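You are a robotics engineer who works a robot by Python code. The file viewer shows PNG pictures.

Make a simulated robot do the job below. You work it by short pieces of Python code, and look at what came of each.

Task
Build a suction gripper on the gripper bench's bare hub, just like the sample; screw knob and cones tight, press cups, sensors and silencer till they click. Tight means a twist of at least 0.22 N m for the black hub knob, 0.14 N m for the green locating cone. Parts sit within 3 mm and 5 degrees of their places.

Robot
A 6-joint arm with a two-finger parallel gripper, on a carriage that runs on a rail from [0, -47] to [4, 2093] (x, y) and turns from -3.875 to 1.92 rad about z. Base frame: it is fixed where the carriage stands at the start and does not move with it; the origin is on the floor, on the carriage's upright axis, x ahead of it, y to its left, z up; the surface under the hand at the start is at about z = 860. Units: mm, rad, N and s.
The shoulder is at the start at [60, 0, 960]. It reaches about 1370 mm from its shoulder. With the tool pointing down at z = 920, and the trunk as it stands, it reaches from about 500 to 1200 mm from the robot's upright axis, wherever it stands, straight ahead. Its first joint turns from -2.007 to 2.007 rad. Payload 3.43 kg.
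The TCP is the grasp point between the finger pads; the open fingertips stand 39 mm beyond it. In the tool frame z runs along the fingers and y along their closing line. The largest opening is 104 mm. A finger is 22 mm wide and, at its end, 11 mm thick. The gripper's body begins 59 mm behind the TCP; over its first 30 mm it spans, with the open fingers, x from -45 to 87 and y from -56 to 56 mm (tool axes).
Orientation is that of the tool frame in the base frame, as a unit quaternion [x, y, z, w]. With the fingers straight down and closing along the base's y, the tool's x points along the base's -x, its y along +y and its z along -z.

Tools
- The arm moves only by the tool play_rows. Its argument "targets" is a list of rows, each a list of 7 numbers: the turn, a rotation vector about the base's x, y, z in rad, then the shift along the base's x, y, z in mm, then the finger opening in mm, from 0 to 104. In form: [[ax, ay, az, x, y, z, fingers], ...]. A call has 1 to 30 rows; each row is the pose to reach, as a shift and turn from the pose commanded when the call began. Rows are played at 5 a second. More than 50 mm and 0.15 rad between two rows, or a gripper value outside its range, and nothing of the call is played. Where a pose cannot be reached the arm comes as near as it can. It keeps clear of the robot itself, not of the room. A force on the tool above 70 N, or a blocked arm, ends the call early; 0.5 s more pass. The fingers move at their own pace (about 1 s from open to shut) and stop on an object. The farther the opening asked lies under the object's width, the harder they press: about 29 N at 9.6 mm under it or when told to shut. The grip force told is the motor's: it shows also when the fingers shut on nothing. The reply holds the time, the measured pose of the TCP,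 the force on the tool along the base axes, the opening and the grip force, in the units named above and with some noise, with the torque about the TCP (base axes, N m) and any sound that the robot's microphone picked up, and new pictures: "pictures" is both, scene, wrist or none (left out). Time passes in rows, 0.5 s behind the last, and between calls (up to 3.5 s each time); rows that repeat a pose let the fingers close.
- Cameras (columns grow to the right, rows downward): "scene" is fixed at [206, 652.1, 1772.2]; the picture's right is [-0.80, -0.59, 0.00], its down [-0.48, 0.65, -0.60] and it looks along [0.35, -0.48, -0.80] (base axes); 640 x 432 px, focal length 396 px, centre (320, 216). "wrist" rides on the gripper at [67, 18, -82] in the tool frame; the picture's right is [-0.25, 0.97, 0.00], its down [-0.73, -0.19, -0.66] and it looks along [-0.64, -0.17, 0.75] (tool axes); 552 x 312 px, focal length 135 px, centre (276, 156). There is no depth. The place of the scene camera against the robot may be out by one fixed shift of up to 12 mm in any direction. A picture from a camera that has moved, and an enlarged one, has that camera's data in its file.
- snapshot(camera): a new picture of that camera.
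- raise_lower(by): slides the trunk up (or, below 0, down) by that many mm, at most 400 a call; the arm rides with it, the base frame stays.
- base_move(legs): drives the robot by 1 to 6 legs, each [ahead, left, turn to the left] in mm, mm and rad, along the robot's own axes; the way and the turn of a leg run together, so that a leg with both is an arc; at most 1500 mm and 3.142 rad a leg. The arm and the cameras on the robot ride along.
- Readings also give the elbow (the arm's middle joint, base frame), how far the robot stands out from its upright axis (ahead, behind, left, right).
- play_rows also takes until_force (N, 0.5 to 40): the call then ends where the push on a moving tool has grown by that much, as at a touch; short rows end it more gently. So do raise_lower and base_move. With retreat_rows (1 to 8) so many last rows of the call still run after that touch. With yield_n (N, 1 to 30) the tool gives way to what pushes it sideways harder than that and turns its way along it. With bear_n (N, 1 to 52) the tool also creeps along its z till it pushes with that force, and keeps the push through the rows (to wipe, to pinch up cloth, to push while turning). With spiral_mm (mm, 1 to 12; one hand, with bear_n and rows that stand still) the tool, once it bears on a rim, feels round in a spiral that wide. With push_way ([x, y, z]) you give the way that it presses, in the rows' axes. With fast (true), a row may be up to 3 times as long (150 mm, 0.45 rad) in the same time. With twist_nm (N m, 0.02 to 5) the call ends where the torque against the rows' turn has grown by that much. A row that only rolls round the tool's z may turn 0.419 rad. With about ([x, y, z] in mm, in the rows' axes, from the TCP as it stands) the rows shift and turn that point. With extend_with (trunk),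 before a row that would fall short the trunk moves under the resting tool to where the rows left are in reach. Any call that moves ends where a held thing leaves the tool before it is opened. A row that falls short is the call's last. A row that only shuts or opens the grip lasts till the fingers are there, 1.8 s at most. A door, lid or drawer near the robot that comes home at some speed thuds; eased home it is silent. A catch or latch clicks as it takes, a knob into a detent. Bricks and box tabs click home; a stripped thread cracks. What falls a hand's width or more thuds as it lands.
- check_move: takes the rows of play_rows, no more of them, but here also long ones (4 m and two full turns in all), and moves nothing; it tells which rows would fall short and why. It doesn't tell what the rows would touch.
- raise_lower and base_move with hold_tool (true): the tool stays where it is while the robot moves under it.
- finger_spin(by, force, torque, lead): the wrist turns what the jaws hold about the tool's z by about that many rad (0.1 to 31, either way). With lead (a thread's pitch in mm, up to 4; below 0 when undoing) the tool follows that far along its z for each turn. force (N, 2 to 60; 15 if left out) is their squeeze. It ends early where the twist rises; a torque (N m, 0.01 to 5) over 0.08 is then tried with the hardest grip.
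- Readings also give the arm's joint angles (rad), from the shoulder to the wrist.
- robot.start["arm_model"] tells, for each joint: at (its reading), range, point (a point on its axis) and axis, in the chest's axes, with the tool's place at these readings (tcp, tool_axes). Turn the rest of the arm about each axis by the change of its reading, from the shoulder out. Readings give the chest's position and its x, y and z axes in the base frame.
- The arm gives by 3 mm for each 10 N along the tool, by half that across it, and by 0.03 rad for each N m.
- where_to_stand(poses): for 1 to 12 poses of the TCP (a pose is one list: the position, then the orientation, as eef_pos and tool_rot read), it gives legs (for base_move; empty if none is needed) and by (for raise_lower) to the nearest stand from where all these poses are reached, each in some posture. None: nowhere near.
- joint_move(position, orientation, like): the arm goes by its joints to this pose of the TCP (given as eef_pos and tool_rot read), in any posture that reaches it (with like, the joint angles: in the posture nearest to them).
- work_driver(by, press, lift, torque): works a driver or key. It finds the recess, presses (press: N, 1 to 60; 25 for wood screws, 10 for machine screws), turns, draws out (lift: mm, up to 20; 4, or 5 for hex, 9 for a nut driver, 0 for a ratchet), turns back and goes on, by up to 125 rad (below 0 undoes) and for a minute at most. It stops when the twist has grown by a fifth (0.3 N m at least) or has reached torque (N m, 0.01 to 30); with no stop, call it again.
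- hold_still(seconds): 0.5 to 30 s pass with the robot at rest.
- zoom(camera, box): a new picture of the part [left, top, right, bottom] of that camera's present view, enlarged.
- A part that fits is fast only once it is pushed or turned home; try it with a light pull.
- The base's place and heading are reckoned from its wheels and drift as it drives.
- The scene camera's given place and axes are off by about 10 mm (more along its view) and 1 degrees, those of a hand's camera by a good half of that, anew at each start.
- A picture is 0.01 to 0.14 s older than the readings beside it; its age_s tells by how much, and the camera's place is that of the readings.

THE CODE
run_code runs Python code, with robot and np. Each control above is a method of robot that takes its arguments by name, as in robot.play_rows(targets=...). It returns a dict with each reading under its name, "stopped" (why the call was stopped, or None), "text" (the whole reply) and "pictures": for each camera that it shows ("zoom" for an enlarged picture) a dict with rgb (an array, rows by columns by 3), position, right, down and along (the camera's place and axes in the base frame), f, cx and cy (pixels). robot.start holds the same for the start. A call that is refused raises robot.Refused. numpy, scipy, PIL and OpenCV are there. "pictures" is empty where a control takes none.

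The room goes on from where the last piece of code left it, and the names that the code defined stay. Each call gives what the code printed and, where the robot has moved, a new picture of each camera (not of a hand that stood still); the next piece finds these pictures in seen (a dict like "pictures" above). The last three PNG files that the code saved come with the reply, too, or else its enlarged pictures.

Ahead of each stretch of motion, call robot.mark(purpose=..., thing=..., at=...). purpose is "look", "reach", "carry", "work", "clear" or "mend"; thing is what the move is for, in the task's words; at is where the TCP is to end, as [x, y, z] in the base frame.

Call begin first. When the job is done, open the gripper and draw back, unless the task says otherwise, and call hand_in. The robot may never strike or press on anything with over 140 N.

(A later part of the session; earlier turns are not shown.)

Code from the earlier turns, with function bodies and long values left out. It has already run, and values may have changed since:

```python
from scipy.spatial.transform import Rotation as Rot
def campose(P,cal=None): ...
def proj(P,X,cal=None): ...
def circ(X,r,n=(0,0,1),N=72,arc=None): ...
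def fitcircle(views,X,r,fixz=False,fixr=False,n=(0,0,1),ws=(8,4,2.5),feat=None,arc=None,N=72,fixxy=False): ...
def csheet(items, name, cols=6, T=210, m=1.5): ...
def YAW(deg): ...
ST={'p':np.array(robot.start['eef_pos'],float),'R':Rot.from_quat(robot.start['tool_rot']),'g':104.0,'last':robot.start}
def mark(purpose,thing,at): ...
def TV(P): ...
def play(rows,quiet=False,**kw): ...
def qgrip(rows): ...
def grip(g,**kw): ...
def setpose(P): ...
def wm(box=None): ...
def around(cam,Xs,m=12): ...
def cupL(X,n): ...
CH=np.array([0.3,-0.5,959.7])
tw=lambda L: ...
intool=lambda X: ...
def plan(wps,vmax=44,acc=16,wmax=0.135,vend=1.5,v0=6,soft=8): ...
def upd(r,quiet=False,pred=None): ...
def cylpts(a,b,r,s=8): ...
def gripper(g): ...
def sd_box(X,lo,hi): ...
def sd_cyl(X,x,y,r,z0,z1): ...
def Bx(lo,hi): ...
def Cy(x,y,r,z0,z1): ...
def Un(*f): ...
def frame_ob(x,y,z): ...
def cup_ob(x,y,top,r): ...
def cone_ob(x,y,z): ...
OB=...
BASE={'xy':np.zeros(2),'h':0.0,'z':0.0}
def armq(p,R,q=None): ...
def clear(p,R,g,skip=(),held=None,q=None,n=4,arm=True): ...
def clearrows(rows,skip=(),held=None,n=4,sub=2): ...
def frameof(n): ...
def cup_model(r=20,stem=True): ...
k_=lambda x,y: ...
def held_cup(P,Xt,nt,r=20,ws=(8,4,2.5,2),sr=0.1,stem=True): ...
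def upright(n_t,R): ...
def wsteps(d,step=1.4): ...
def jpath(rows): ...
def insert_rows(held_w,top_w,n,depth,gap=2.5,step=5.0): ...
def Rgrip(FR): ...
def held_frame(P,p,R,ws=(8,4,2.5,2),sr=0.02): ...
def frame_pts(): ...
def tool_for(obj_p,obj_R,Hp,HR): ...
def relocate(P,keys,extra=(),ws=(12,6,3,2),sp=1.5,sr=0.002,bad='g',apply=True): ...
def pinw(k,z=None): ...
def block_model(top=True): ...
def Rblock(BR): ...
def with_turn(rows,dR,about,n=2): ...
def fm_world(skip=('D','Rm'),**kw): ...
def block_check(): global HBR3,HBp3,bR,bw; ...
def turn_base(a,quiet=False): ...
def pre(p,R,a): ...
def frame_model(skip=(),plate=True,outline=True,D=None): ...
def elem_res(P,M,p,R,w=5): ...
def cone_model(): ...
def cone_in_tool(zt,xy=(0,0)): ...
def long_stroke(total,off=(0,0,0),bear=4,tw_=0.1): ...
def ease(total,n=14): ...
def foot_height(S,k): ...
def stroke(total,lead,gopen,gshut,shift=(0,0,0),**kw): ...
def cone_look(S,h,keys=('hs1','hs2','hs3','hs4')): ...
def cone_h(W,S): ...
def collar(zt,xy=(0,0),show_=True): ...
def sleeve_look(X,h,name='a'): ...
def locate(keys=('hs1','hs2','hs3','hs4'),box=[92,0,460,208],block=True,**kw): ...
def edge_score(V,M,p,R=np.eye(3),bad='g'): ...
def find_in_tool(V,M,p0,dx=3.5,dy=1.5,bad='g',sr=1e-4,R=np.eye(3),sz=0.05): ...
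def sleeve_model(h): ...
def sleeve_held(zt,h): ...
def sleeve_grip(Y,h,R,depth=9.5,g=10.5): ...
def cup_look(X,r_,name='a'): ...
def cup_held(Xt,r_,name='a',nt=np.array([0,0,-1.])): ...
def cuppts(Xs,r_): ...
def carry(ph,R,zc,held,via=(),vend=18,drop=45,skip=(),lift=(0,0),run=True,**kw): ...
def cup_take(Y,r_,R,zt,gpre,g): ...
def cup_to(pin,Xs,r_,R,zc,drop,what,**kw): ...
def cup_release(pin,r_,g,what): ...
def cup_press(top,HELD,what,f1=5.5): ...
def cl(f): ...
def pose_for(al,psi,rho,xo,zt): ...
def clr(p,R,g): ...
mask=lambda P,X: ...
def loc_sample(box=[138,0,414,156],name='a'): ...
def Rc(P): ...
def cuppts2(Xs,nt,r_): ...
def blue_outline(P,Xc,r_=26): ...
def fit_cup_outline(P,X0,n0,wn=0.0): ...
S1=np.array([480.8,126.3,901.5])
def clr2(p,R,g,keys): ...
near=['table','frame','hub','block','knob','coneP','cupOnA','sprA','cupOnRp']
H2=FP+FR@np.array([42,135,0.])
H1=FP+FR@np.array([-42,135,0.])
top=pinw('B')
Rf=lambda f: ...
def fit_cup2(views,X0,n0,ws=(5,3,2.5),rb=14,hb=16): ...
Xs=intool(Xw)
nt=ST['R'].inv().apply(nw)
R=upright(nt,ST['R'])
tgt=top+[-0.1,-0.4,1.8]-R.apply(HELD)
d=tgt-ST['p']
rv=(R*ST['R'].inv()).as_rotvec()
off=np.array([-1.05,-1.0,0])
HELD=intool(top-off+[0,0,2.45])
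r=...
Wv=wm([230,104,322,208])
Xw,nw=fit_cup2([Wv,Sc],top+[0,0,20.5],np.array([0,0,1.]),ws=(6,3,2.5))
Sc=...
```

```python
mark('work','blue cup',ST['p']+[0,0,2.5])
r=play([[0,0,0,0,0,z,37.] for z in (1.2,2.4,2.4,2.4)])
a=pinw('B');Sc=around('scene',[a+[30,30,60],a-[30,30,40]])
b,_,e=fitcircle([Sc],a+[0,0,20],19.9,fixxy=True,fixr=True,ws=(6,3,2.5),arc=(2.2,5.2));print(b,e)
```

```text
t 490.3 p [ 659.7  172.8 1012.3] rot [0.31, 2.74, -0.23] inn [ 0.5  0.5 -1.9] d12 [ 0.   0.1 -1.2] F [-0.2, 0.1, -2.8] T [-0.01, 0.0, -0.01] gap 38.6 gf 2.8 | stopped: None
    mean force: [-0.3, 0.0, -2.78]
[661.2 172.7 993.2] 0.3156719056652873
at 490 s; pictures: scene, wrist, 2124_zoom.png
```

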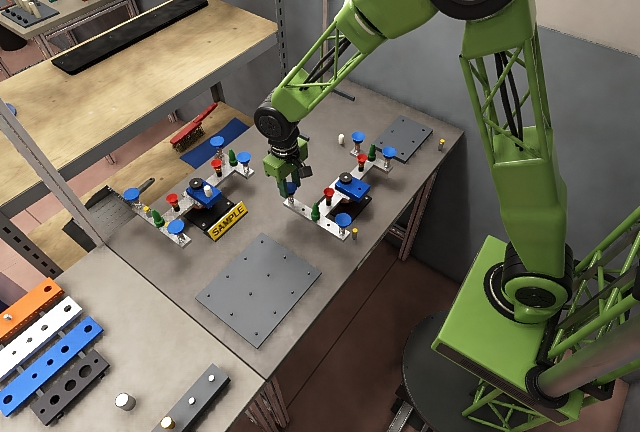

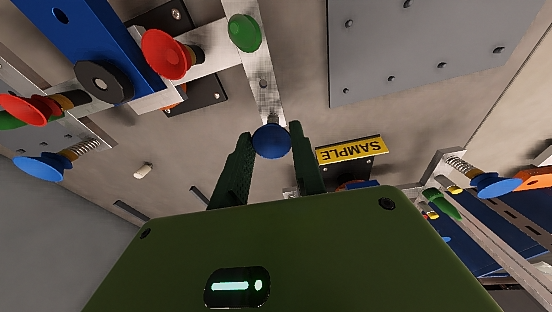

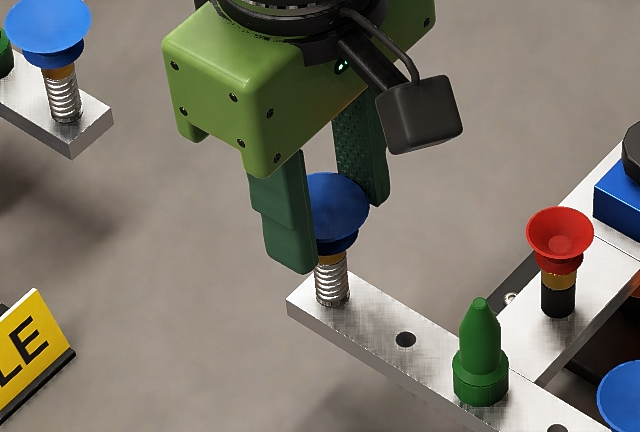

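```python
cup_release('B',20,52,'blue cup')
def senL(X,n=np.array([0,0,1.])): return [circ(X,6.5,n),circ(X-n*7,7.5,n),circ(X-n*32,7.5,n),circ(X-n*42,4,n)]
items=[]
for X in (S1,np.array([451.4,-330.5,901.5]),np.array([844,432.4,965.5]),np.array([928,432.4,965.5])):
    Sc=around('scene',np.vstack(senL(X)));items.append(('',Sc,senL(X)))
Wc=around('wrist',np.vstack(senL(S1))) if (proj(setpose(dict(cam='wrist',f=135,cx=276,cy=156)),S1)[1]>0) else None
csheet(items,'a',cols=4,T=380,m=1.3)
for yaw in (80,85,90,95,100,105,110):
    o=[]
    for lean in (-16,-18,-20,-22,-24):
        R_=YAW(yaw)*Rot.from_rotvec([0,np.radians(lean),0]);p_=S1+[0,0,-12]-R_.apply([0,0,16])
        c=clr2(p_,R_,28,near);o.append((lean,c[0][0],c[0][1][:6],c[0][2][:4]))
    print(yaw,o)
```

```text
t 491.1 p [ 659.8  172.5 1012.3] rot [0.33, 2.73, -0.21] inn [ 0.6 -1.4 -0.1] d12 [-1.1 -0.8  0.3] F [0.1, 0.3, 0.6] T [-0.01, -0.02, -0.01] gap 52.0 gf 0.2 | stopped: None
    mean force: [0.0, 0.13, -1.09]
track: shift [0.21, -0.08, 0.75] turn [-0.0, -0.05, 0.05] n 283 med 0.29 in 0.95
tool at [ 659.6  172.5 1011.5]
rim [661.1 172.7 993.2] wanted [661.2 172.7 993.2]
80 [(-16, 7.1, 'block', 'body'), (-18, 4.3, 'block', 'body'), (-20, 1.4, 'block', 'body'), (-22, -0.9, 'block', 'body'), (-24, -2.8, 'block', 'body')]
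85 [(-16, 8.3, 'cupOnA', 'back'), (-18, 8.1, 'block', 'body'), (-20, 5.4, 'block', 'body'), (-22, 3.0, 'block', 'body'), (-24, 0.8, 'block', 'body')]
90 [(-16, 7.7, 'cupOnA', 'back'), (-18, 10.8, 'cupOnA', 'back'), (-20, 10.0, 'block', 'body'), (-22, 6.9, 'block', 'body'), (-24, 3.9, 'block', 'body')]
95 [(-16, 6.7, 'cupOnA', 'back'), (-18, 9.8, 'cupOnA', 'back'), (-20, 12.2, 'block', 'body'), (-22, 9.2, 'block', 'body'), (-24, 6.2, 'block', 'body')]
100 [(-16, 5.3, 'cupOnA', 'back'), (-18, 8.3, 'cupOnA', 'back'), (-20, 11.5, 'cupOnA', 'back'), (-22, 11.0, 'block', 'cam'), (-24, 8.3, 'block', 'body')]
105 [(-16, 3.8, 'cupOnA', 'back'), (-18, 6.6, 'cupOnA', 'back'), (-20, 4.9, 'block', 'cam'), (-22, 3.3, 'block', 'cam'), (-24, 0.8, 'block', 'cam')]
110 [(-16, 2.5, 'cupOnA', 'back'), (-18, 2.7, 'block', 'cam'), (-20, -1.2, 'block', 'cam'), (-22, -2.3, 'block', 'cam'), (-24, -4.9, 'block', 'cam')]
at 491 s; pictures: scene, wrist, a.png
```

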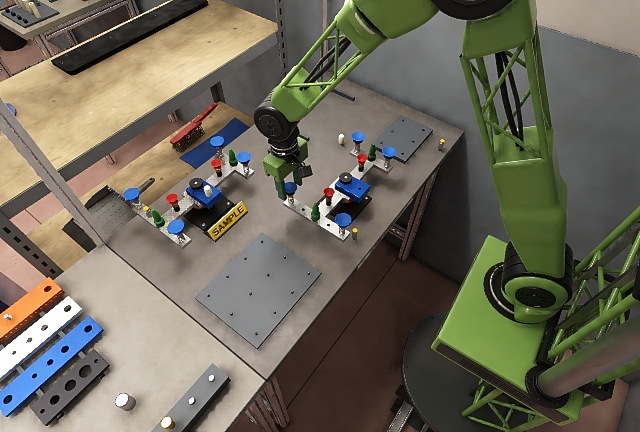

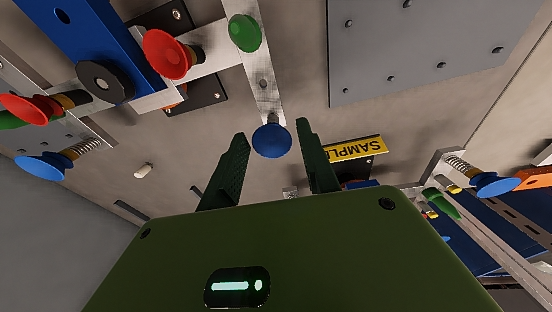

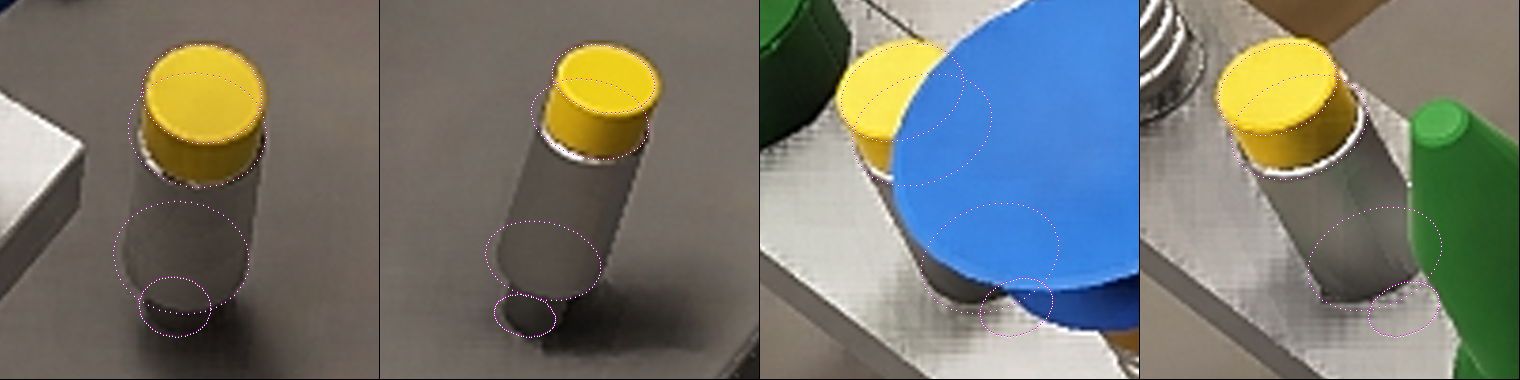

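```python
Sc=around('scene',np.vstack(senL(S1)));S1n,rr,e=fitcircle([Sc],S1,6.5,fixz=True,ws=(6,3,2.5));print(S1n,rr,e)
LEAN=lambda yaw,lean: YAW(yaw)*Rot.from_rotvec([0,np.radians(lean),0])
RS=LEAN(96,-20.5);gp=lambda S,R:S+[0,0,-13]-R.apply([0,0,14.5])
pG=gp(S1,RS);pH=pG-RS.apply([0,0,38]);DZ=100
p=ST['p'];rvT=(RS*ST['R'].inv()).as_rotvec();Rf=lambda f:Rot.from_rotvec(rvT*f)*ST['R']
rows=qgrip(plan([dict(p=[p[0],p[1],1054],b=14),dict(p=pH+[0,0,DZ],R=RS,g=30)]))
c=clearrows(rows,n=6);t=robot.check_move(targets=rows)['text'][:300];print(len(rows),c,t,pH,pG)
print(np.round(jpath(rows)[-1],2))
for z in (75,50,25,0): print(clear(pH+[0,0,z],RS,30,arm=False,n=3)[0])
for s in (25,12,0): print(clear(pG-RS.apply([0,0,s]),RS,30,arm=False,n=4)[0])
l=rows[-1];print(robot.check_move(targets=rows+[[*l[:3],*map(float,pG+[0,0,DZ]-ST['p']),30.]])['text'][:300])
print(BASE,CH)
```

```text
[480.4 126.3 901.5] 6.422405710255263 0.01924934802887221
17 [(6.0, 'cupOnB', 'fingers', 1), (26.4, 'cupOnA', 'fingers', 11), (26.7, 'cupOnRp', 'fingers', 11), (27.0, 'frame', 'fingers', 1), (29.4, 'coneP', 'fingers', 7), (31.7, 'sprB', 'fingers', 1)] every row is in reach [482.7 108.  937.7] [481.3 121.2 902.1]
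[-0.   0.2  2.5  0.7  0.6 -2.2]
[(24.7, 'cupOnA', 'fingers'), (45.3, 'frame', 'fingers'), (47.4, 'sprA', 'fingers')]
[(30.2, 'cupOnA', 'fingers'), (37.3, 'sprA', 'fingers'), (40.9, 'frame', 'fingers')]
[(29.7, 'frame', 'fingers'), (33.3, 'block', 'fingers'), (36.1, 'sen1', 'fingers')]
[(14.6, 'sen1', 'fingers'), (24.5, 'block', 'fingers'), (26.8, 'cupOnRp', 'body')]
[(7.5, 'sen1', 'fingers'), (17.8, 'block', 'body'), (19.3, 'cupOnA', 'back'), (22.6, 'cupOnRp', 'body')]
[(7.5, 'sen1', 'fingers'), (11.5, 'block', 'body'), (13.9, 'cupOnA', 'back'), (22.5, 'cupOnRp', 'body')]
[(7.5, 'sen1', 'fingers'), (11.6, 'block', 'body'), (13.6, 'cupOnA', 'back'), (14.5, 'table', 'fingers')]
every row is in reach
{'xy': array([0., 0.]), 'h': 0.059, 'z': 0.0} [  0.3  -0.5 959.7]
at 491 s; pictures: scene, wrist, 2151_zoom.png
```

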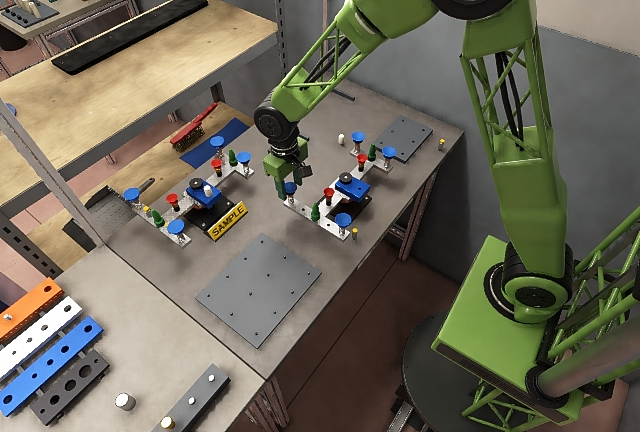

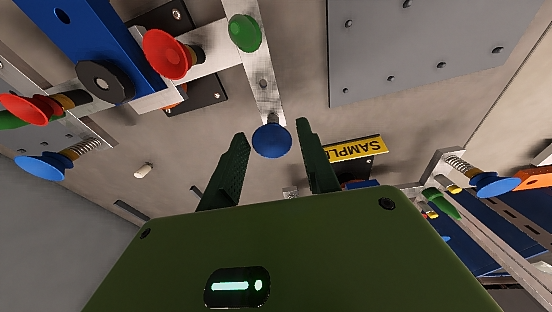

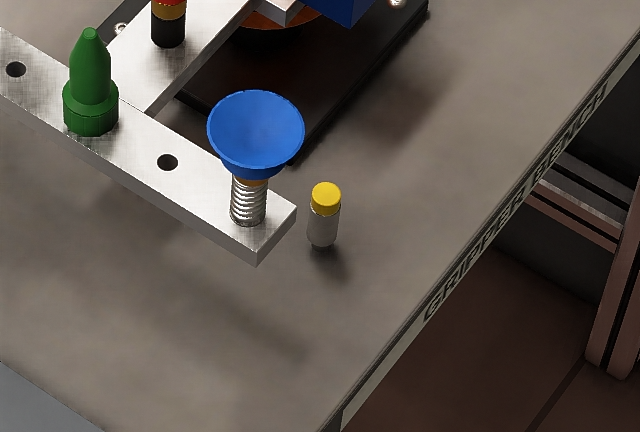

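```python
S1=np.array([480.6,126.3,901.5]);gp=lambda S,R:S+[0,0,-11]-R.apply([0,0,14.5])
mark('reach','sensor',gp(S1,RS)); r=play(rows)
r=robot.raise_lower(by=-DZ);upd(r);BASE['z']=r['chest position'][2]-CH[2];print(BASE,r['chest position'])
def sen_model(): return [('c',np.zeros(3),6.45),('s',np.array([0,0,-30.]),np.array([0,0,-10.]),7.0)]
def sen_look(X,name='a'):
    W=around('wrist',np.vstack(senL(X)))
    Y,rr,e=fitcircle([W],X,6.45,fixz=True,ws=(16,8,4,2.5));print('found',Y,'r',round(rr,2),'e',round(e,2),'in tool',intool(Y))
    csheet([('',W,[circ(Y,rr),circ(Y-[0,0,8],7),circ(Y-[0,0,32],7),circ(Y-[0,0,42],4)])],name,cols=1,T=600,m=1.4);return Y,rr,W
Y,rr,Wsn=sen_look(S1)
```

```text
t 495.0 p [ 482.7  108.5 1037.8] rot [17.06, -15.41, 94.92] inn [-0.   0.7  0.2] d12 [-0.   0.2 -0.5] F [0.5, 0.3, 0.7] T [-0.04, 0.02, 0.02] gap 29.8 gf 0.0 | stopped: None
t 496.8 p [481.9 108.6 937.7] rot [16.87, -15.47, 94.94] inn None d12 [1.1 1.1 0.4] F [0.0, -0.3, -0.4] T [-0.03, -0.03, -0.04] gap 29.8 gf 0.0 | stopped: None
{'xy': array([0., 0.]), 'h': 0.059, 'z': np.float64(-99.40000000000009)} [0.0, -0.5, 860.3]
found [480.1 126.9 901.5] r 6.47 e 0.21 in tool [-4.6  0.  40.3]
at 497 s; pictures: scene, wrist, a.png
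```

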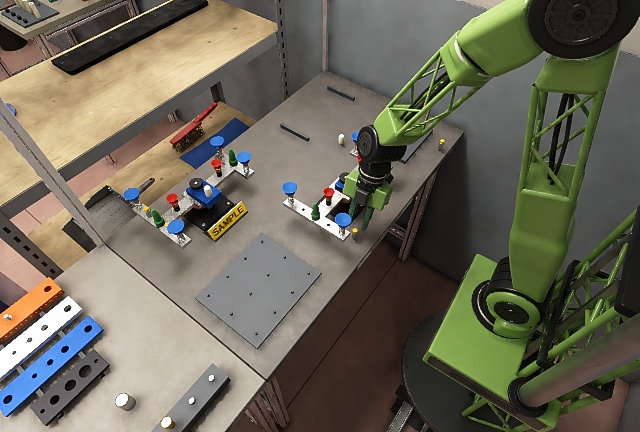

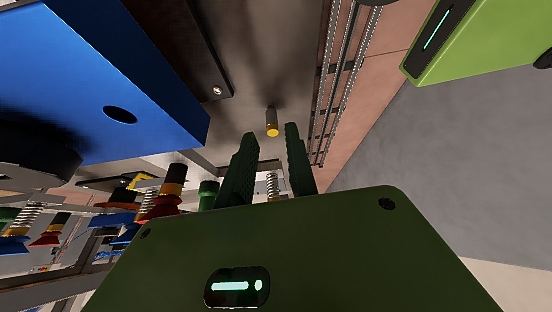

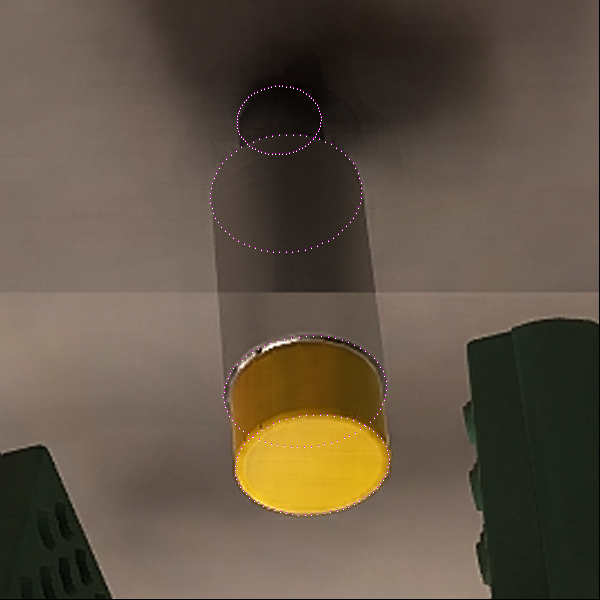

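```python
pG=gp(Y,RS)
rows=qgrip(plan([dict(p=pG-RS.apply([0,0,16]),R=RS,b=5,v=16),dict(p=pG,g=26,v=12)]))
c=clearrows(rows,n=4);t=robot.check_move(targets=rows)['text'][:200];print(c,t);assert 'every row' in t
r=play(rows)
Y,rr,Wsn=sen_look(Y)
```

```text
[(6.9, 'sen1', 'fingers', 1), (12.2, 'cupOnA', 'back', 3), (12.8, 'block', 'body', 2), (16.5, 'table', 'fingers', 4)] every row is in reach
t 498.0 p [480.2 122.3 904.5] rot [17.24, -15.48, 94.86] inn [-0.5  0.6  0.6] d12 [ 1.5 -1.1  0. ] F [-0.3, 0.2, 0.4] T [-0.01, 0.03, 0.03] gap 26.2 gf 0.2 | stopped: None
found [479.6 128.9 901.5] r 6.59 e 0.23 in tool [-5.1 -0.1  5.2]
at 498 s; pictures: scene, wrist, a.png
```

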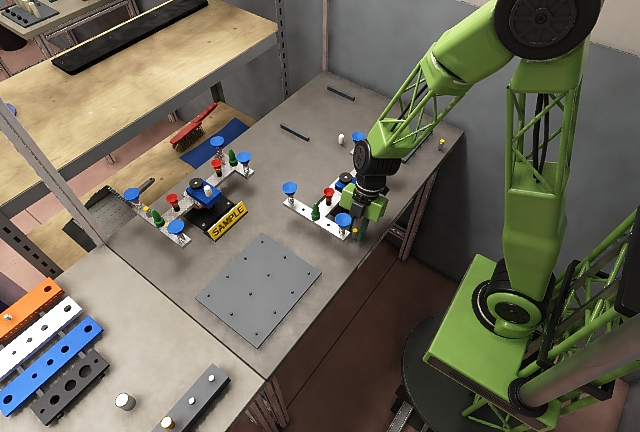

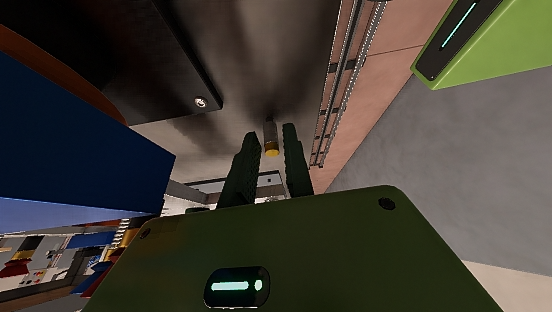

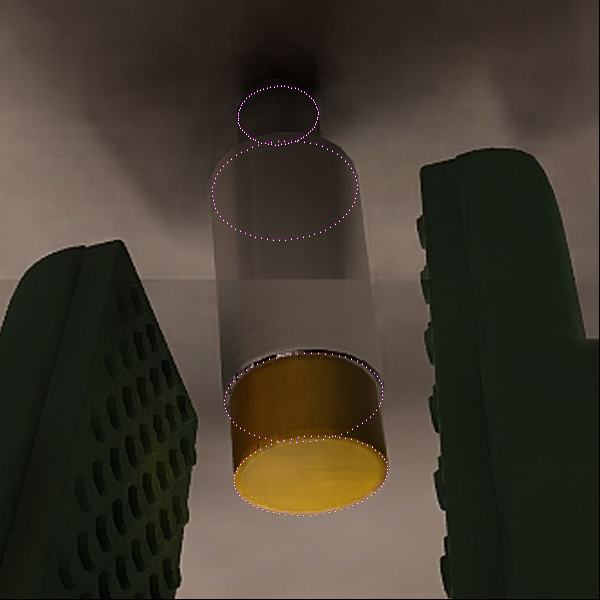

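```python
nt=ST['R'].inv().apply([0,0,1.])
r=grip(8)
def senM(): return [('c',np.zeros(3),6.47),('n',np.array([0,0,-8.]),7.0),('s',np.array([0,0,-30.]),np.array([0,0,-10.]),7.0),('s',np.array([0,0,-41.]),np.array([0,0,-35.]),4.1)]
Vw=wm([230,104,322,208]);V=TV(Vw)
Xs,rr,e=fitcircle([V],np.array([-3.6,0,3.4]),6.47,n=nt,fixr=True,ws=(8,4,2.5));print(Xs,e,nt.tolist())
senT=lambda X,n:[circ(X,6.47,n),circ(X-n*8,7,n),circ(X-n*32,7,n),circ(X-n*42,4,n)]
V2=dict(V);V2['rgb']=np.clip((V['rgb']/255.)**0.55*255,0,255).astype(np.uint8)
csheet([('',V2,senT(Xs,nt))],'a',cols=1,T=800,m=1.3)
```

```text
t 498.8 p [480.2 122.4 904.6] rot [17.3, -15.51, 94.86] inn [-0.1  0.1  0.1] d12 [ 1.5 -1.1  0. ] F [0.8, -0.4, 0.2] T [-0.01, 0.01, -0.01] gap 13.8 gf 13.7 | stopped: None
    mean force: [0.01, -0.13, -0.26]
[-3.8 -0.3  3.4] 0.06558104319828464 [-0.35145997362502035, 0.00046340354248813886, -0.9362027943755867]
at 499 s; pictures: scene, wrist, a.png
```

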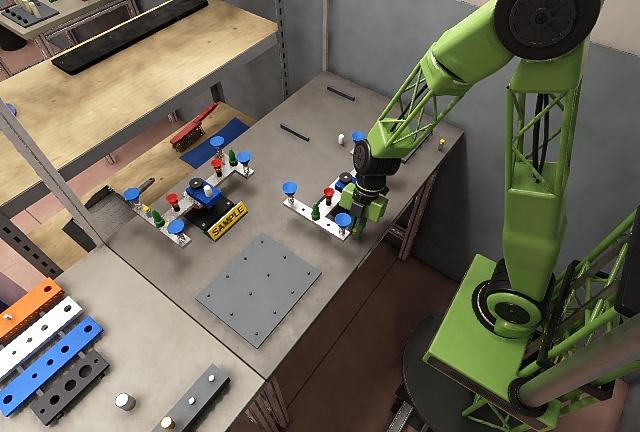

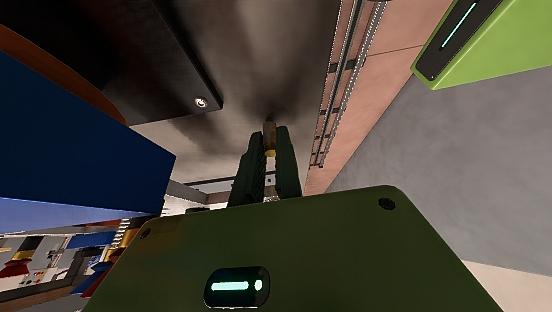

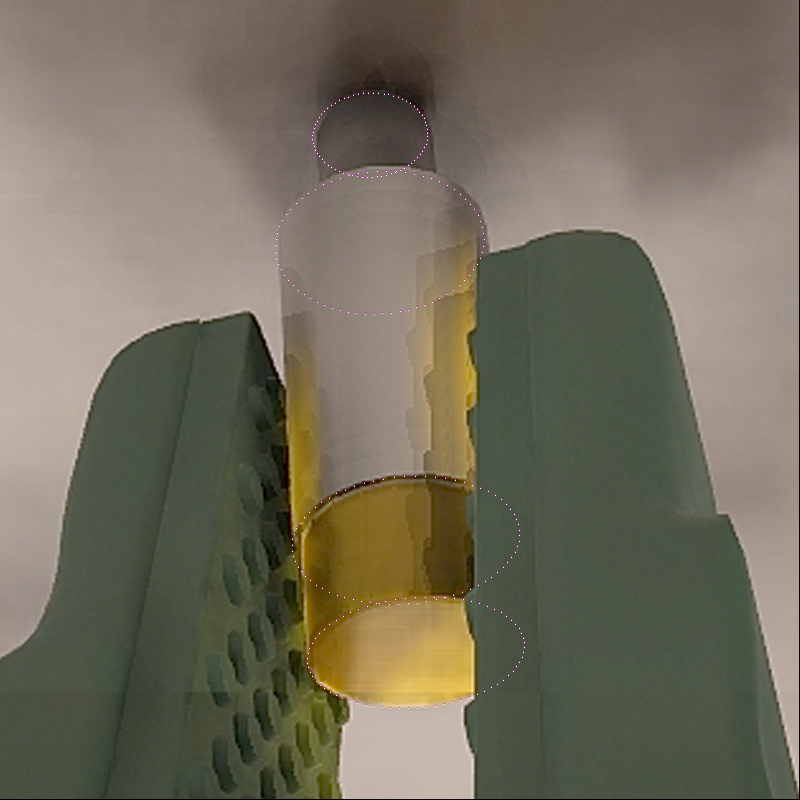

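```python
del OB['sen1']
Xs=np.array([-3.7,-0.1,3.5]);HELD=Xs-42*nt+[0.1,0.1,0]
senpts=lambda X,n:np.vstack([cylpts(X,X-n*32,7),cylpts(X-n*32,X-n*42,4)])
R=upright(nt,LEAN(0,-20.5));top=H2.copy();ph=top+[0,0,5]-R.apply(HELD);p=ST['p']
rvT=(R*ST['R'].inv()).as_rotvec();Rf=lambda f:Rot.from_rotvec(rvT*f)*ST['R']
rows=qgrip(plan([dict(p=p+[2,-14,42],b=20,v=25),dict(p=[492,104,1058],R=Rf(.2),b=45),dict(p=[ph[0],ph[1],1058],R=R,b=32),dict(p=ph,v=20)]))
c=clearrows(rows,held=senpts(Xs,nt),n=7);t=robot.check_move(targets=rows)['text'][:300];print(len(rows),c,t,ph)
```

```text
20 [(5.0, 'frame', 'held', 20), (7.4, 'table', 'held', 1), (9.4, 'cupOnB', 'fingers', 17), (11.3, 'cupOnA', 'back', 1), (13.7, 'block', 'body', 1), (16.1, 'coneP', 'fingers', 20), (21.8, 'sprB', 'fingers', 20)] would fall short: row 13, 14, 15, 16, 17, 18, 19, 20 (row 13: the arm would meet the robot's body; short by 12.0 mm and 0.122 rad; the last pose is in reach with the trunk moved by 50.0 mm; with extend_with the robot looks for a place from which the rows are in reach) [613.6 172.9 982.2]
at 499 s; pictures: scene, wrist
```

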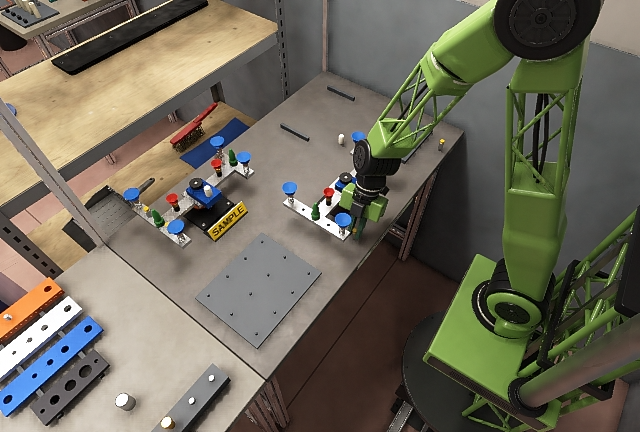

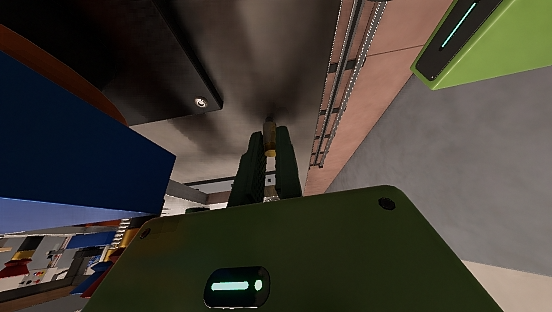

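```python
print([clear(ST['p']+[0,0,z],ST['R'],14,held=senpts(Xs,nt),skip=('table',),arm=False,n=1)[0][0] for z in range(0,101,10)])
p=ST['p'].copy()
# the arm's move as it will be after the trunk's lift: same rows, obstacles checked 100 mm higher
ST['p']=p+[0,0,100];z0=BASE['z'];BASE['z']=z0+100
rows=qgrip(plan([dict(p=[486,116,1056],R=Rf(.15),b=35),dict(p=[ph[0]-2,ph[1],1056],R=R,b=32),dict(p=ph,v=20)]))
c=clearrows(rows,held=senpts(Xs,nt),n=7);print(len(rows),c);print(np.round(jpath(rows),2).tolist())
ST['p']=p;BASE['z']=z0
t=robot.check_move(targets=rows)['text'][:300];print(t)
```

```text
[(11.7, 'cupOnA', 'back'), (8.5, 'cupOnA', 'back'), (9.8, 'cupOnA', 'back'), (16.0, 'frame', 'fingers'), (15.4, 'frame', 'fingers'), (15.8, 'frame', 'fingers'), (20.5, 'frame', 'fingers'), (20.7, 'cupOnA', 'fingers'), (17.1, 'cupOnA', 'fingers'), (14.6, 'cupOnA', 'fingers'), (11.2, 'cupOnA', 'fingers')]
19 [(5.0, 'frame', 'held', 19), (10.1, 'cupOnB', 'fingers', 16), (12.1, 'cupOnA', 'fingers', 1), (16.1, 'coneP', 'fingers', 19), (21.8, 'sprB', 'fingers', 19), (27.6, 'cupOnRp', 'fingers', 19), (35.6, 'sprA', 'held', 1)]
[[-0.04, 0.24, 2.51, 0.79, 0.52, -2.25], [-0.04, 0.21, 2.5, 0.77, 0.53, -2.14], [-0.04, 0.18, 2.49, 0.76, 0.52, -2.01], [-0.05, 0.16, 2.48, 0.77, 0.49, -1.88], [-0.07, 0.16, 2.47, 0.78, 0.45, -1.75], [-0.09, 0.16, 2.46, 0.79, 0.4, -1.61], [-0.11, 0.17, 2.45, 0.78, 0.35, -1.46], [-0.14, 0.18, 2.44, 0.74, 0.3, -1.28], [-0.16, 0.18, 2.43, 0.65, 0.25, -1.04], [-0.19, 0.19, 2.41, 0.48, 0.21, -0.74], [-0.21, 0.2, 2.39, 0.24, 0.19, -0.36], [-0.24, 0.22, 2.37, -0.04, 0.19, 0.06], [-0.26, 0.23, 2.35, -0.27, 0.21, 0.41], [-0.27, 0.26, 2.34, -0.45, 0.22, 0.69], [-0.28, 0.29, 2.35, -0.62, 0.2, 0.93], [-0.28, 0.32, 2.36, -0.79, 0.17, 1.1], [-0.28, 0.35, 2.38, -0.98, 0.14, 1.3],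 [-0.28, 0.36, 2.38, -1.08, 0.13, 1.4], [-0.28, 0.36, 2.38, -1.13, 0.13, 1.45]]
would fall short: row 11, 12, 13, 14, 15, 16, 17, 18, 19 (row 11: the arm would meet the robot's body; short by 4.0 mm and 0.035 rad; the last pose is in reach with the trunk moved by 50.0 mm; with extend_with the robot looks for a place from which the rows are in reach)
at 499 s; pictures: scene, wrist
```

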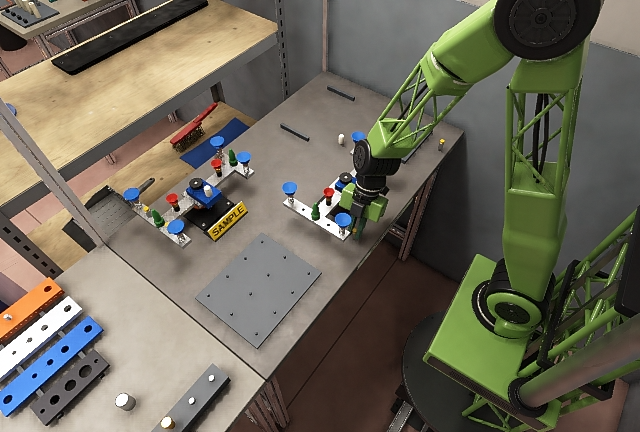

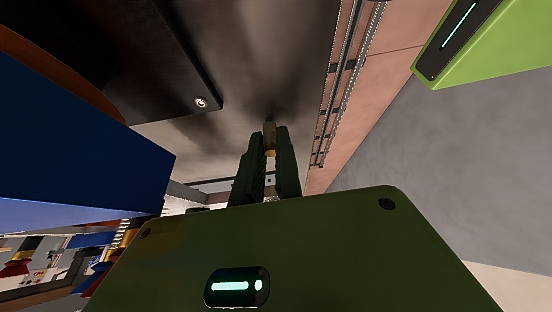

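```python
p=ST['p'].copy();z0=BASE['z'];h0=BASE['h'];R_now=ST['R']
def trial(lift,ta,yaw=0,show_=False):
    Rt=upright(nt,LEAN(yaw,-20.5));pht=H2+[0,0,5]-Rt.apply(HELD)
    ST['p']=p+[0,0,lift];BASE['z']=z0+lift
    q1,Rq=pre(np.r_[pht[:2],1056],Rt,ta);q2,_=pre(pht,Rt,ta);q3,_=pre(pht-[0,0,22],Rt,ta)
    rows=qgrip(plan([dict(p=q1,R=Rq,b=0),dict(p=q2,b=0),dict(p=q3)]))
    J=jpath(rows);ST['p']=p;BASE['z']=z0
    print(lift,ta,yaw,len(rows),np.round(J[-1],2).tolist(),'min wrist pitch',np.abs(J[:,4]).min().round(2),robot.check_move(targets=rows)['text'][:140])
for lift,ta,yaw in [(150,0,0),(180,0,0),(150,0,10),(150,0.1,0),(150,0.2,0)]: trial(lift,ta,yaw)
print([clear(ST['p']+[0,0,z],ST['R'],14,held=senpts(Xs,nt),skip=('table',),arm=False,n=1)[0][0] for z in range(100,161,10)])
```

```text
150 0 0 19 [-0.28, 0.48, 2.44, -2.36, 0.17, 2.69] min wrist pitch 0.07 would fall short: row 11, 12, 13, 14, 15, 16, 17, 18, 19 (row 11: the arm would meet the robot's body; short by 5.0 mm and 0.07 rad; the las
180 0 0 19 [-0.28, 0.54, 2.46, 0.55, -0.22, -0.22] min wrist pitch 0.01 would fall short: row 11, 12, 13, 14, 15, 16, 17, 18, 19 (row 11: the arm would meet the robot's body; short by 6.0 mm and 0.07 rad; the las
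150 0 10 17 [-0.26, 0.48, 2.45, -2.81, 0.15, 2.94] min wrist pitch 0.05 would fall short: row 11, 12, 13, 14, 15, 16, 17 (row 11: the arm would meet the robot's body; short by 12.0 mm and 0.14 rad; the last pose 
150 0.1 0 19 [-0.17, 0.48, 2.44, -2.39, 0.17, 2.71] min wrist pitch 0.07 every row is in reach
150 0.2 0 20 [-0.06, 0.48, 2.44, -2.42, 0.17, 2.73] min wrist pitch 0.07 every row is in reach
[(11.2, 'cupOnA', 'fingers'), (11.3, 'cupOnA', 'fingers'), (16.8, 'cupOnA', 'fingers'), (22.0, 'cupOnA', 'held'), (24.8, 'cupOnA', 'held'), (29.1, 'cupOnA', 'held'), (35.8, 'cupOnA', 'held')]
at 499 s; pictures: scene, wrist
```

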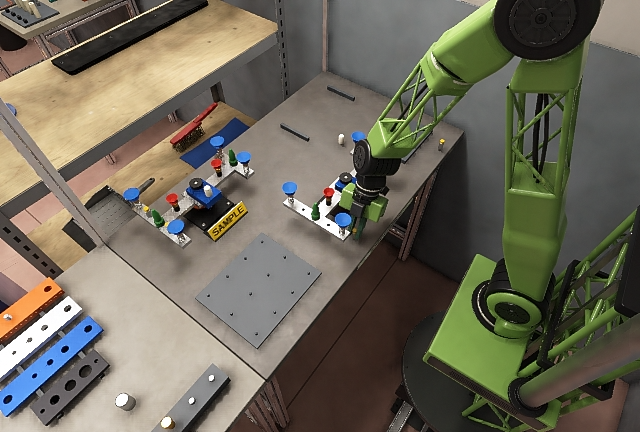

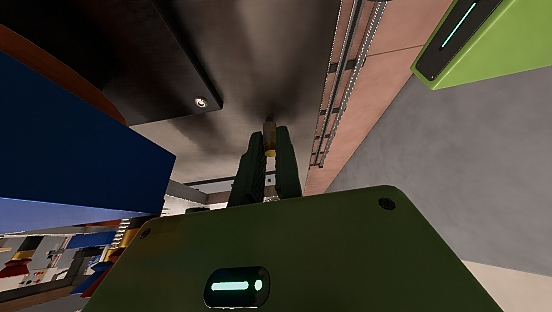

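```python
nearH=['frame','block','knob','coneP','cupOnA','sprA','cupOnRp','cupOnB','sprB']
def trial2(H,yaw,ta=0):
    Rt=upright(nt,LEAN(yaw,-20.5));pht=H+[0,0,5]-Rt.apply(HELD)
    c=min(clr2(pht+[0,0,z],Rt,g_,nearH)[0] for z,g_ in((-16,14),(-15,24),(10,24),(30,24)))
    q1,Rq=pre(np.r_[pht[:2],1056],Rt,ta);q2,_=pre(pht,Rt,ta);q3,_=pre(pht-[0,0,22],Rt,ta)
    rvT=(Rq*ST['R'].inv()).as_rotvec()
    rows=qgrip(plan([dict(p=p+[2,-14,42],b=20,v=25),dict(p=[490,104,1056],R=Rot.from_rotvec(rvT*.2)*ST['R'],b=45),dict(p=q1,R=Rq,b=30),dict(p=q2,b=0),dict(p=q3)]))
    J=jpath(rows)
    print(H[0].round(),yaw,ta,c,len(rows),np.round(J[-1],2).tolist(),'min pitch',np.abs(J[:,4]).min().round(2),robot.check_move(targets=rows)['text'][:110])
for H,yaw,ta in [(H1,180,0),(H1,170,0),(H1,160,0),(H1,150,0),(H1,170,.1),(H2,0,.15),(H2,15,.15),(H2,25,.1)]: trial2(H,yaw,ta)
```

```text
534.0 180 0 (6.8, 'frame', 'fingers') 18 [-0.24, 0.33, 2.17, 0.12, 1.0, -2.93] min pitch 0.54 would fall short: row 13, 14, 15, 16, 17, 18 (row 13: the arm would meet the robot's body; short by 7.0 mm and
534.0 170 0 (6.8, 'frame', 'fingers') 17 [-0.22, 0.32, 2.18, 0.18, 0.98, -2.82] min pitch 0.54 would fall short: row 13, 14, 15, 16, 17 (row 13: the arm would meet the robot's body; short by 22.0 mm and 0.
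534.0 160 0 (5.8, 'cupOnA', 'fingers') 16 [-0.2, 0.31, 2.19, 0.25, 0.95, -2.71] min pitch 0.54 every row is in reach
534.0 150 0 (2.7, 'cupOnA', 'fingers') 15 [-0.18, 0.3, 2.21, 0.31, 0.92, -2.61] min pitch 0.54 every row is in reach
534.0 170 0.1 (6.8, 'frame', 'fingers') 16 [-0.11, 0.32, 2.18, 0.18, 0.98, -2.83] min pitch 0.54 every row is in reach
618.0 0 0.15 (6.8, 'frame', 'fingers') 20 [-0.12, 0.24, 2.31, -0.43, 0.27, 0.73] min pitch 0.27 every row is in reach
618.0 15 0.15 (6.8, 'cupOnB', 'fingers') 19 [-0.07, 0.24, 2.32, -0.03, 0.22, 0.05] min pitch 0.22 every row is in reach
618.0 25 0.1 (4.2, 'cupOnB', 'fingers') 17 [-0.1, 0.24, 2.32, 0.26, 0.24, -0.42] min pitch 0.24 every row is in reach
at 499 s; pictures: scene, wrist
```

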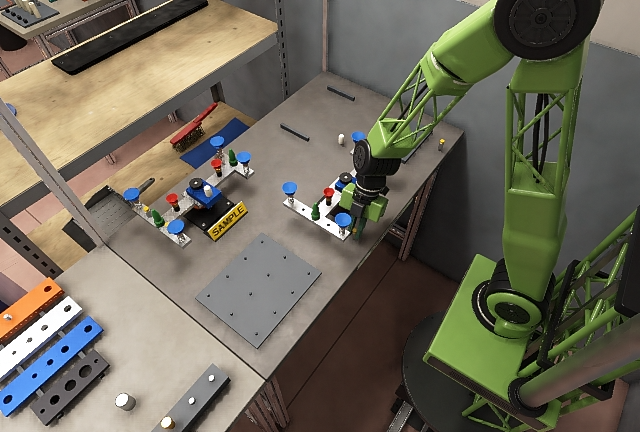

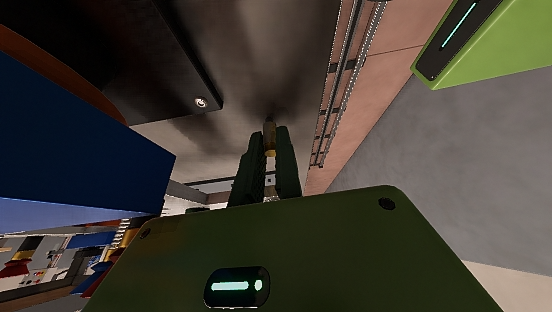

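```python
def trial3(lift,yaw,zc):
    Rt=upright(nt,LEAN(yaw,-20.5));pht=H1+[0,0,5]-Rt.apply(HELD)
    ST['p']=p+[0,0,lift];BASE['z']=z0+lift
    rvT=(Rt*R_now.inv()).as_rotvec();Rf=lambda f:Rot.from_rotvec(rvT*f)*R_now
    wp=[dict(p=p+[2,-14,42],b=20,v=25),dict(p=[490,108,zc],R=Rf(.05),b=25)] if lift==0 else []
    wp+=[dict(p=[pht[0]-6,128,zc],R=Rf(.9),b=14),dict(p=[pht[0]+1,pht[1]-2,zc-2],R=Rt,b=12),dict(p=pht,v=16)]
    rows=qgrip(plan(wp));c=clearrows(rows,held=senpts(Xs,nt),n=5,skip=('table',))
    l=rows[-1];ex=[[*l[:5],l[5]-22,l[6]]];J=jpath(rows+ex);ST['p']=p;BASE['z']=z0
    print(lift,yaw,zc,len(rows),c,np.round(J[-1],2).tolist(),robot.check_move(targets=rows+ex)['text'][:110]);return rows,Rt,pht
for a_ in [(0,170,1002),(0,165,1002),(100,170,1006),(100,175,1006),(100,170,1020)]: trial3(*a_)
```

```text
0 170 1002 16 [(5.0, 'frame', 'held', 16), (11.4, 'cupOnA', 'back', 1), (13.7, 'block', 'body', 1), (15.2, 'coneP', 'fingers', 16), (21.0, 'sprA', 'fingers', 16)] [-0.22, 0.32, 2.18, 0.18, 0.98, -2.82] would fall short: row 14, 15, 16, 17 (row 14: the arm would meet the robot's body; short by 6.0 mm and 0.017 r
0 165 1002 15 [(5.0, 'frame', 'held', 15), (11.3, 'cupOnA', 'back', 1), (13.7, 'block', 'body', 1), (14.4, 'coneP', 'fingers', 15), (20.2, 'sprA', 'fingers', 15)] [-0.21, 0.32, 2.18, 0.22, 0.97, -2.77] would fall short: row 15, 16 (row 15: the arm would meet the robot's body; short by 3.0 mm and 0.0 rad; the la
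100 170 1006 14 [(5.0, 'frame', 'held', 14), (8.2, 'cupOnA', 'fingers', 4), (15.2, 'coneP', 'fingers', 14), (21.0, 'sprA', 'fingers', 14), (26.0, 'cupOnRp', 'fingers', 10)] [-0.22, 0.45, 2.27, 0.22, 0.76, -2.88] would fall short: row 12, 13, 14, 15 (row 12: the arm would meet the robot's body; short by 9.0 mm and 0.017 r
100 175 1006 15 [(5.0, 'frame', 'held', 15), (7.8, 'cupOnA', 'fingers', 5), (15.6, 'coneP', 'fingers', 15), (21.4, 'sprA', 'fingers', 15), (24.9, 'cupOnRp', 'fingers', 11)] [-0.23, 0.45, 2.26, 0.18, 0.77, -2.92] would fall short: row 12, 13, 14, 15, 16 (row 12: the arm would meet the robot's body; short by 3.0 mm and 0.0
100 170 1020 15 [(5.0, 'frame', 'held', 15), (8.1, 'cupOnA', 'fingers', 4), (15.2, 'coneP', 'fingers', 15), (21.0, 'sprA', 'fingers', 15), (27.3, 'cupOnRp', 'fingers', 15)] [-0.22, 0.45, 2.27, 0.22, 0.76, -2.88] would fall short: row 12, 13, 14, 15, 16 (row 12: the arm would meet the robot's body; short by 7.0 mm and 0.0
at 499 s; pictures: scene, wrist
```

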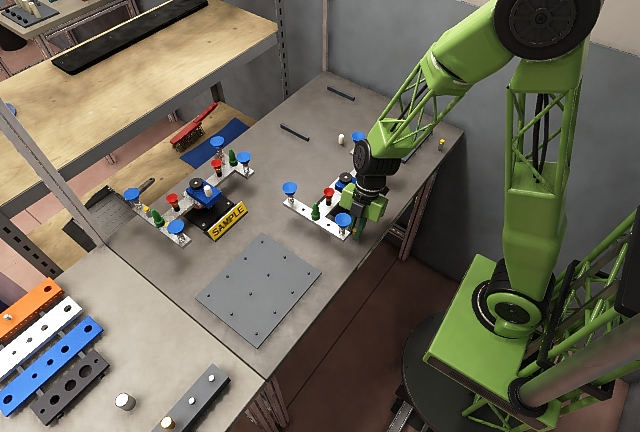

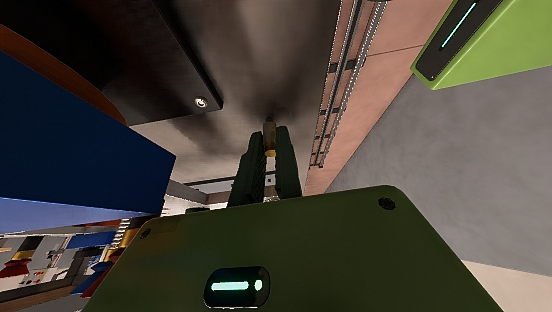

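```python
R=upright(nt,LEAN(173,-20.5));top=H1.copy();ph=top+[0,0,5]-R.apply(HELD)
mark('carry','sensor',ph-[0,0,15])
r=robot.raise_lower(by=100);upd(r);BASE['z']=r['chest position'][2]-CH[2];print(BASE)
p=ST['p'].copy();R_now=ST['R']
rvT=(R*R_now.inv()).as_rotvec();Rf=lambda f:Rot.from_rotvec(rvT*f)*R_now
rows=qgrip(plan([dict(p=[ph[0]-4,122,1008],R=Rf(.85),b=16),dict(p=[ph[0]+1,ph[1]-2,1004],R=R,b=12),dict(p=ph,v=16)]))
c=clearrows(rows,held=senpts(Xs,nt),n=5);l=rows[-1];t=robot.check_move(targets=rows+[[*l[:5],l[5]-22,l[6]]])['text'][:300];print(len(rows),c,t)
```

```text
t 500.6 p [ 480.3  122.2 1003.9] rot [17.45, -15.57, 94.82] inn None d12 [-0.6 -0.3  0.3] F [-0.6, -0.3, 0.0] T [0.01, -0.01, 0.0] gap 13.8 gf 13.4 | stopped: None
{'xy': array([0., 0.]), 'h': 0.059, 'z': np.float64(1.2999999999999545)}
14 [(5.0, 'frame', 'held', 14), (10.1, 'cupOnA', 'fingers', 3), (15.5, 'coneP', 'fingers', 14), (21.3, 'sprA', 'fingers', 14), (23.5, 'cupOnRp', 'fingers', 10)] every row is in reach
at 501 s; pictures: scene, wrist
```

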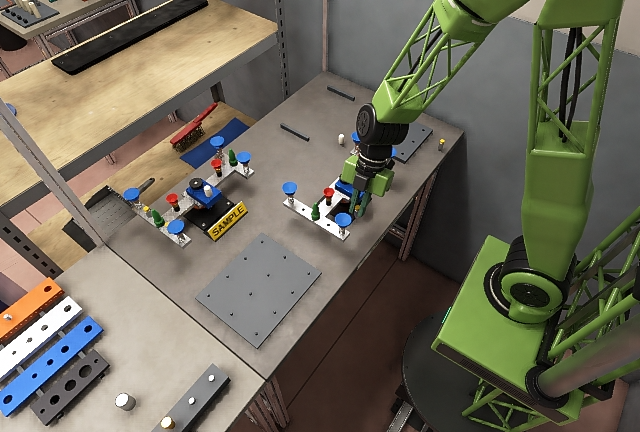

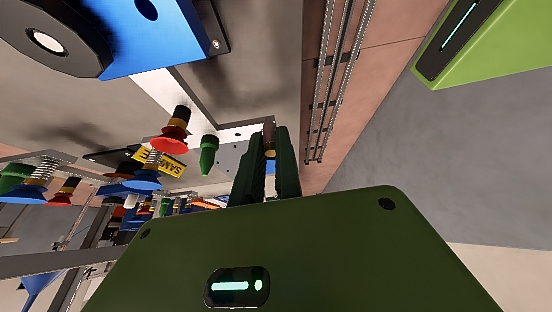

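```python
r=play(rows)
W,u=locate(keys=())
Vw=wm([230,104,322,208]);V=TV(Vw)
X2,rr,e=fitcircle([V],Xs,6.47,n=nt,fixr=True,ws=(5,3,2.5));print('cap',X2,e)
print('hole - stem',top-tw(HELD),'axis',ST['R'].apply(nt))
Sc=around('scene',[top+[30,30,60],top-[30,30,20]])
W2=dict(W);W2['rgb']=np.clip((W['rgb']/255.)**0.7*255,0,255).astype(np.uint8)
csheet([('',W2,senT(tw(Xs),ST['R'].apply(nt))+[circ(top,4.58)]),('',Sc,senT(tw(Xs),ST['R'].apply(nt))+[circ(top,4.58)])],'a',cols=2,T=700,m=1.3)
```

```text
t 503.9 p [540.  172.7 981.2] rot [30.84, -1.86, 170.29] inn [ 1.6 -0.1 -1.3] d12 [-0.6  1.3  0.9] F [0.5, -0.1, -0.7] T [0.01, 0.0, -0.01] gap 13.8 gf 13.9 | stopped: None
track: shift [-0.6, -0.01, 1.05] turn [0.04, 0.05, 0.11] n 135 med 0.28 in 0.93
tool at [540.6 172.7 980.1]
cap [-5.9 -1.2  6.3] 0.20183840473429804
hole - stem [-1.9  0.1 -2.9] axis [-0.  0.  1.]
at 504 s; pictures: scene, wrist, a.png
```

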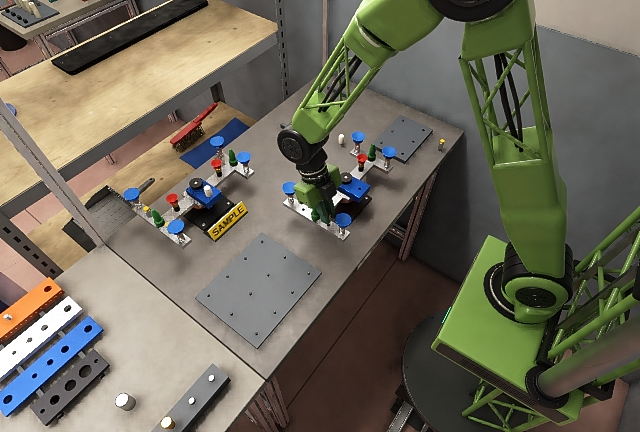

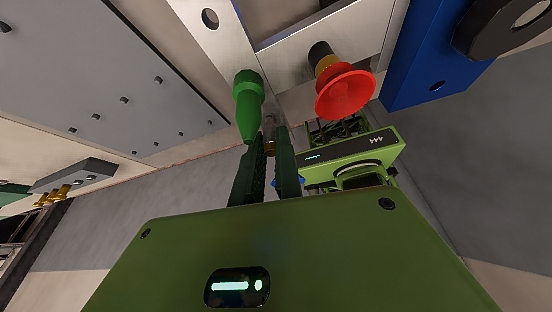

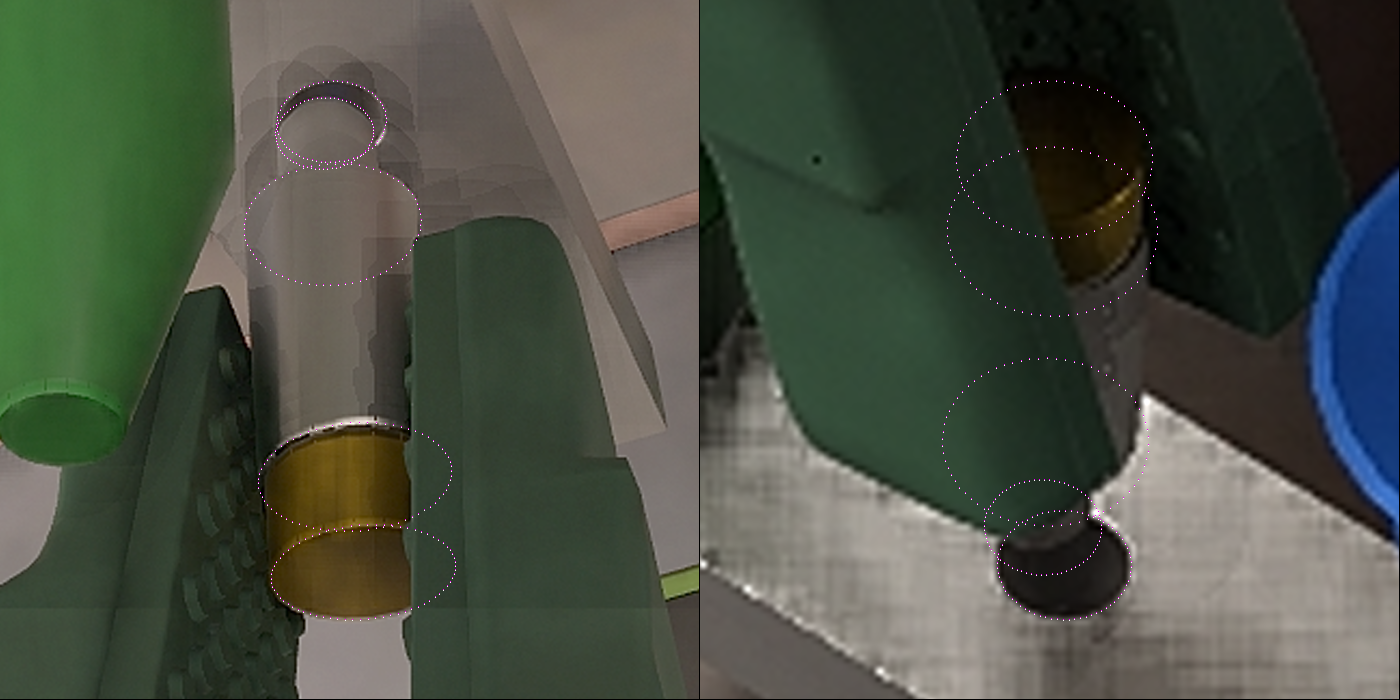

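```python
def gam(P,g=0.6): Q=dict(P);Q['rgb']=np.clip((P['rgb']/255.)**g*255,0,255).astype(np.uint8);return Q
nw=ST['R'].apply(nt);Xw0=tw(Xs);ray=(Xw0-20*nw)-campose(W)[0];ray/=np.linalg.norm(ray);print(ray)
items=[]
for s in (-1.5,-2.5,-3.5):
    items.append((str(s),gam(Sc),[circ(Xw0+s*ray,6.47,nw),circ(Xw0+s*ray-nw*8,7,nw),circ(Xw0+s*ray-nw*32.5,7,nw),circ(Xw0+s*ray-42*nw,4,nw)]))
csheet(items,'a',cols=3,T=520,m=1.15)
```

```text
[-0.7  0.3 -0.6]
at 504 s; pictures: a.png
```

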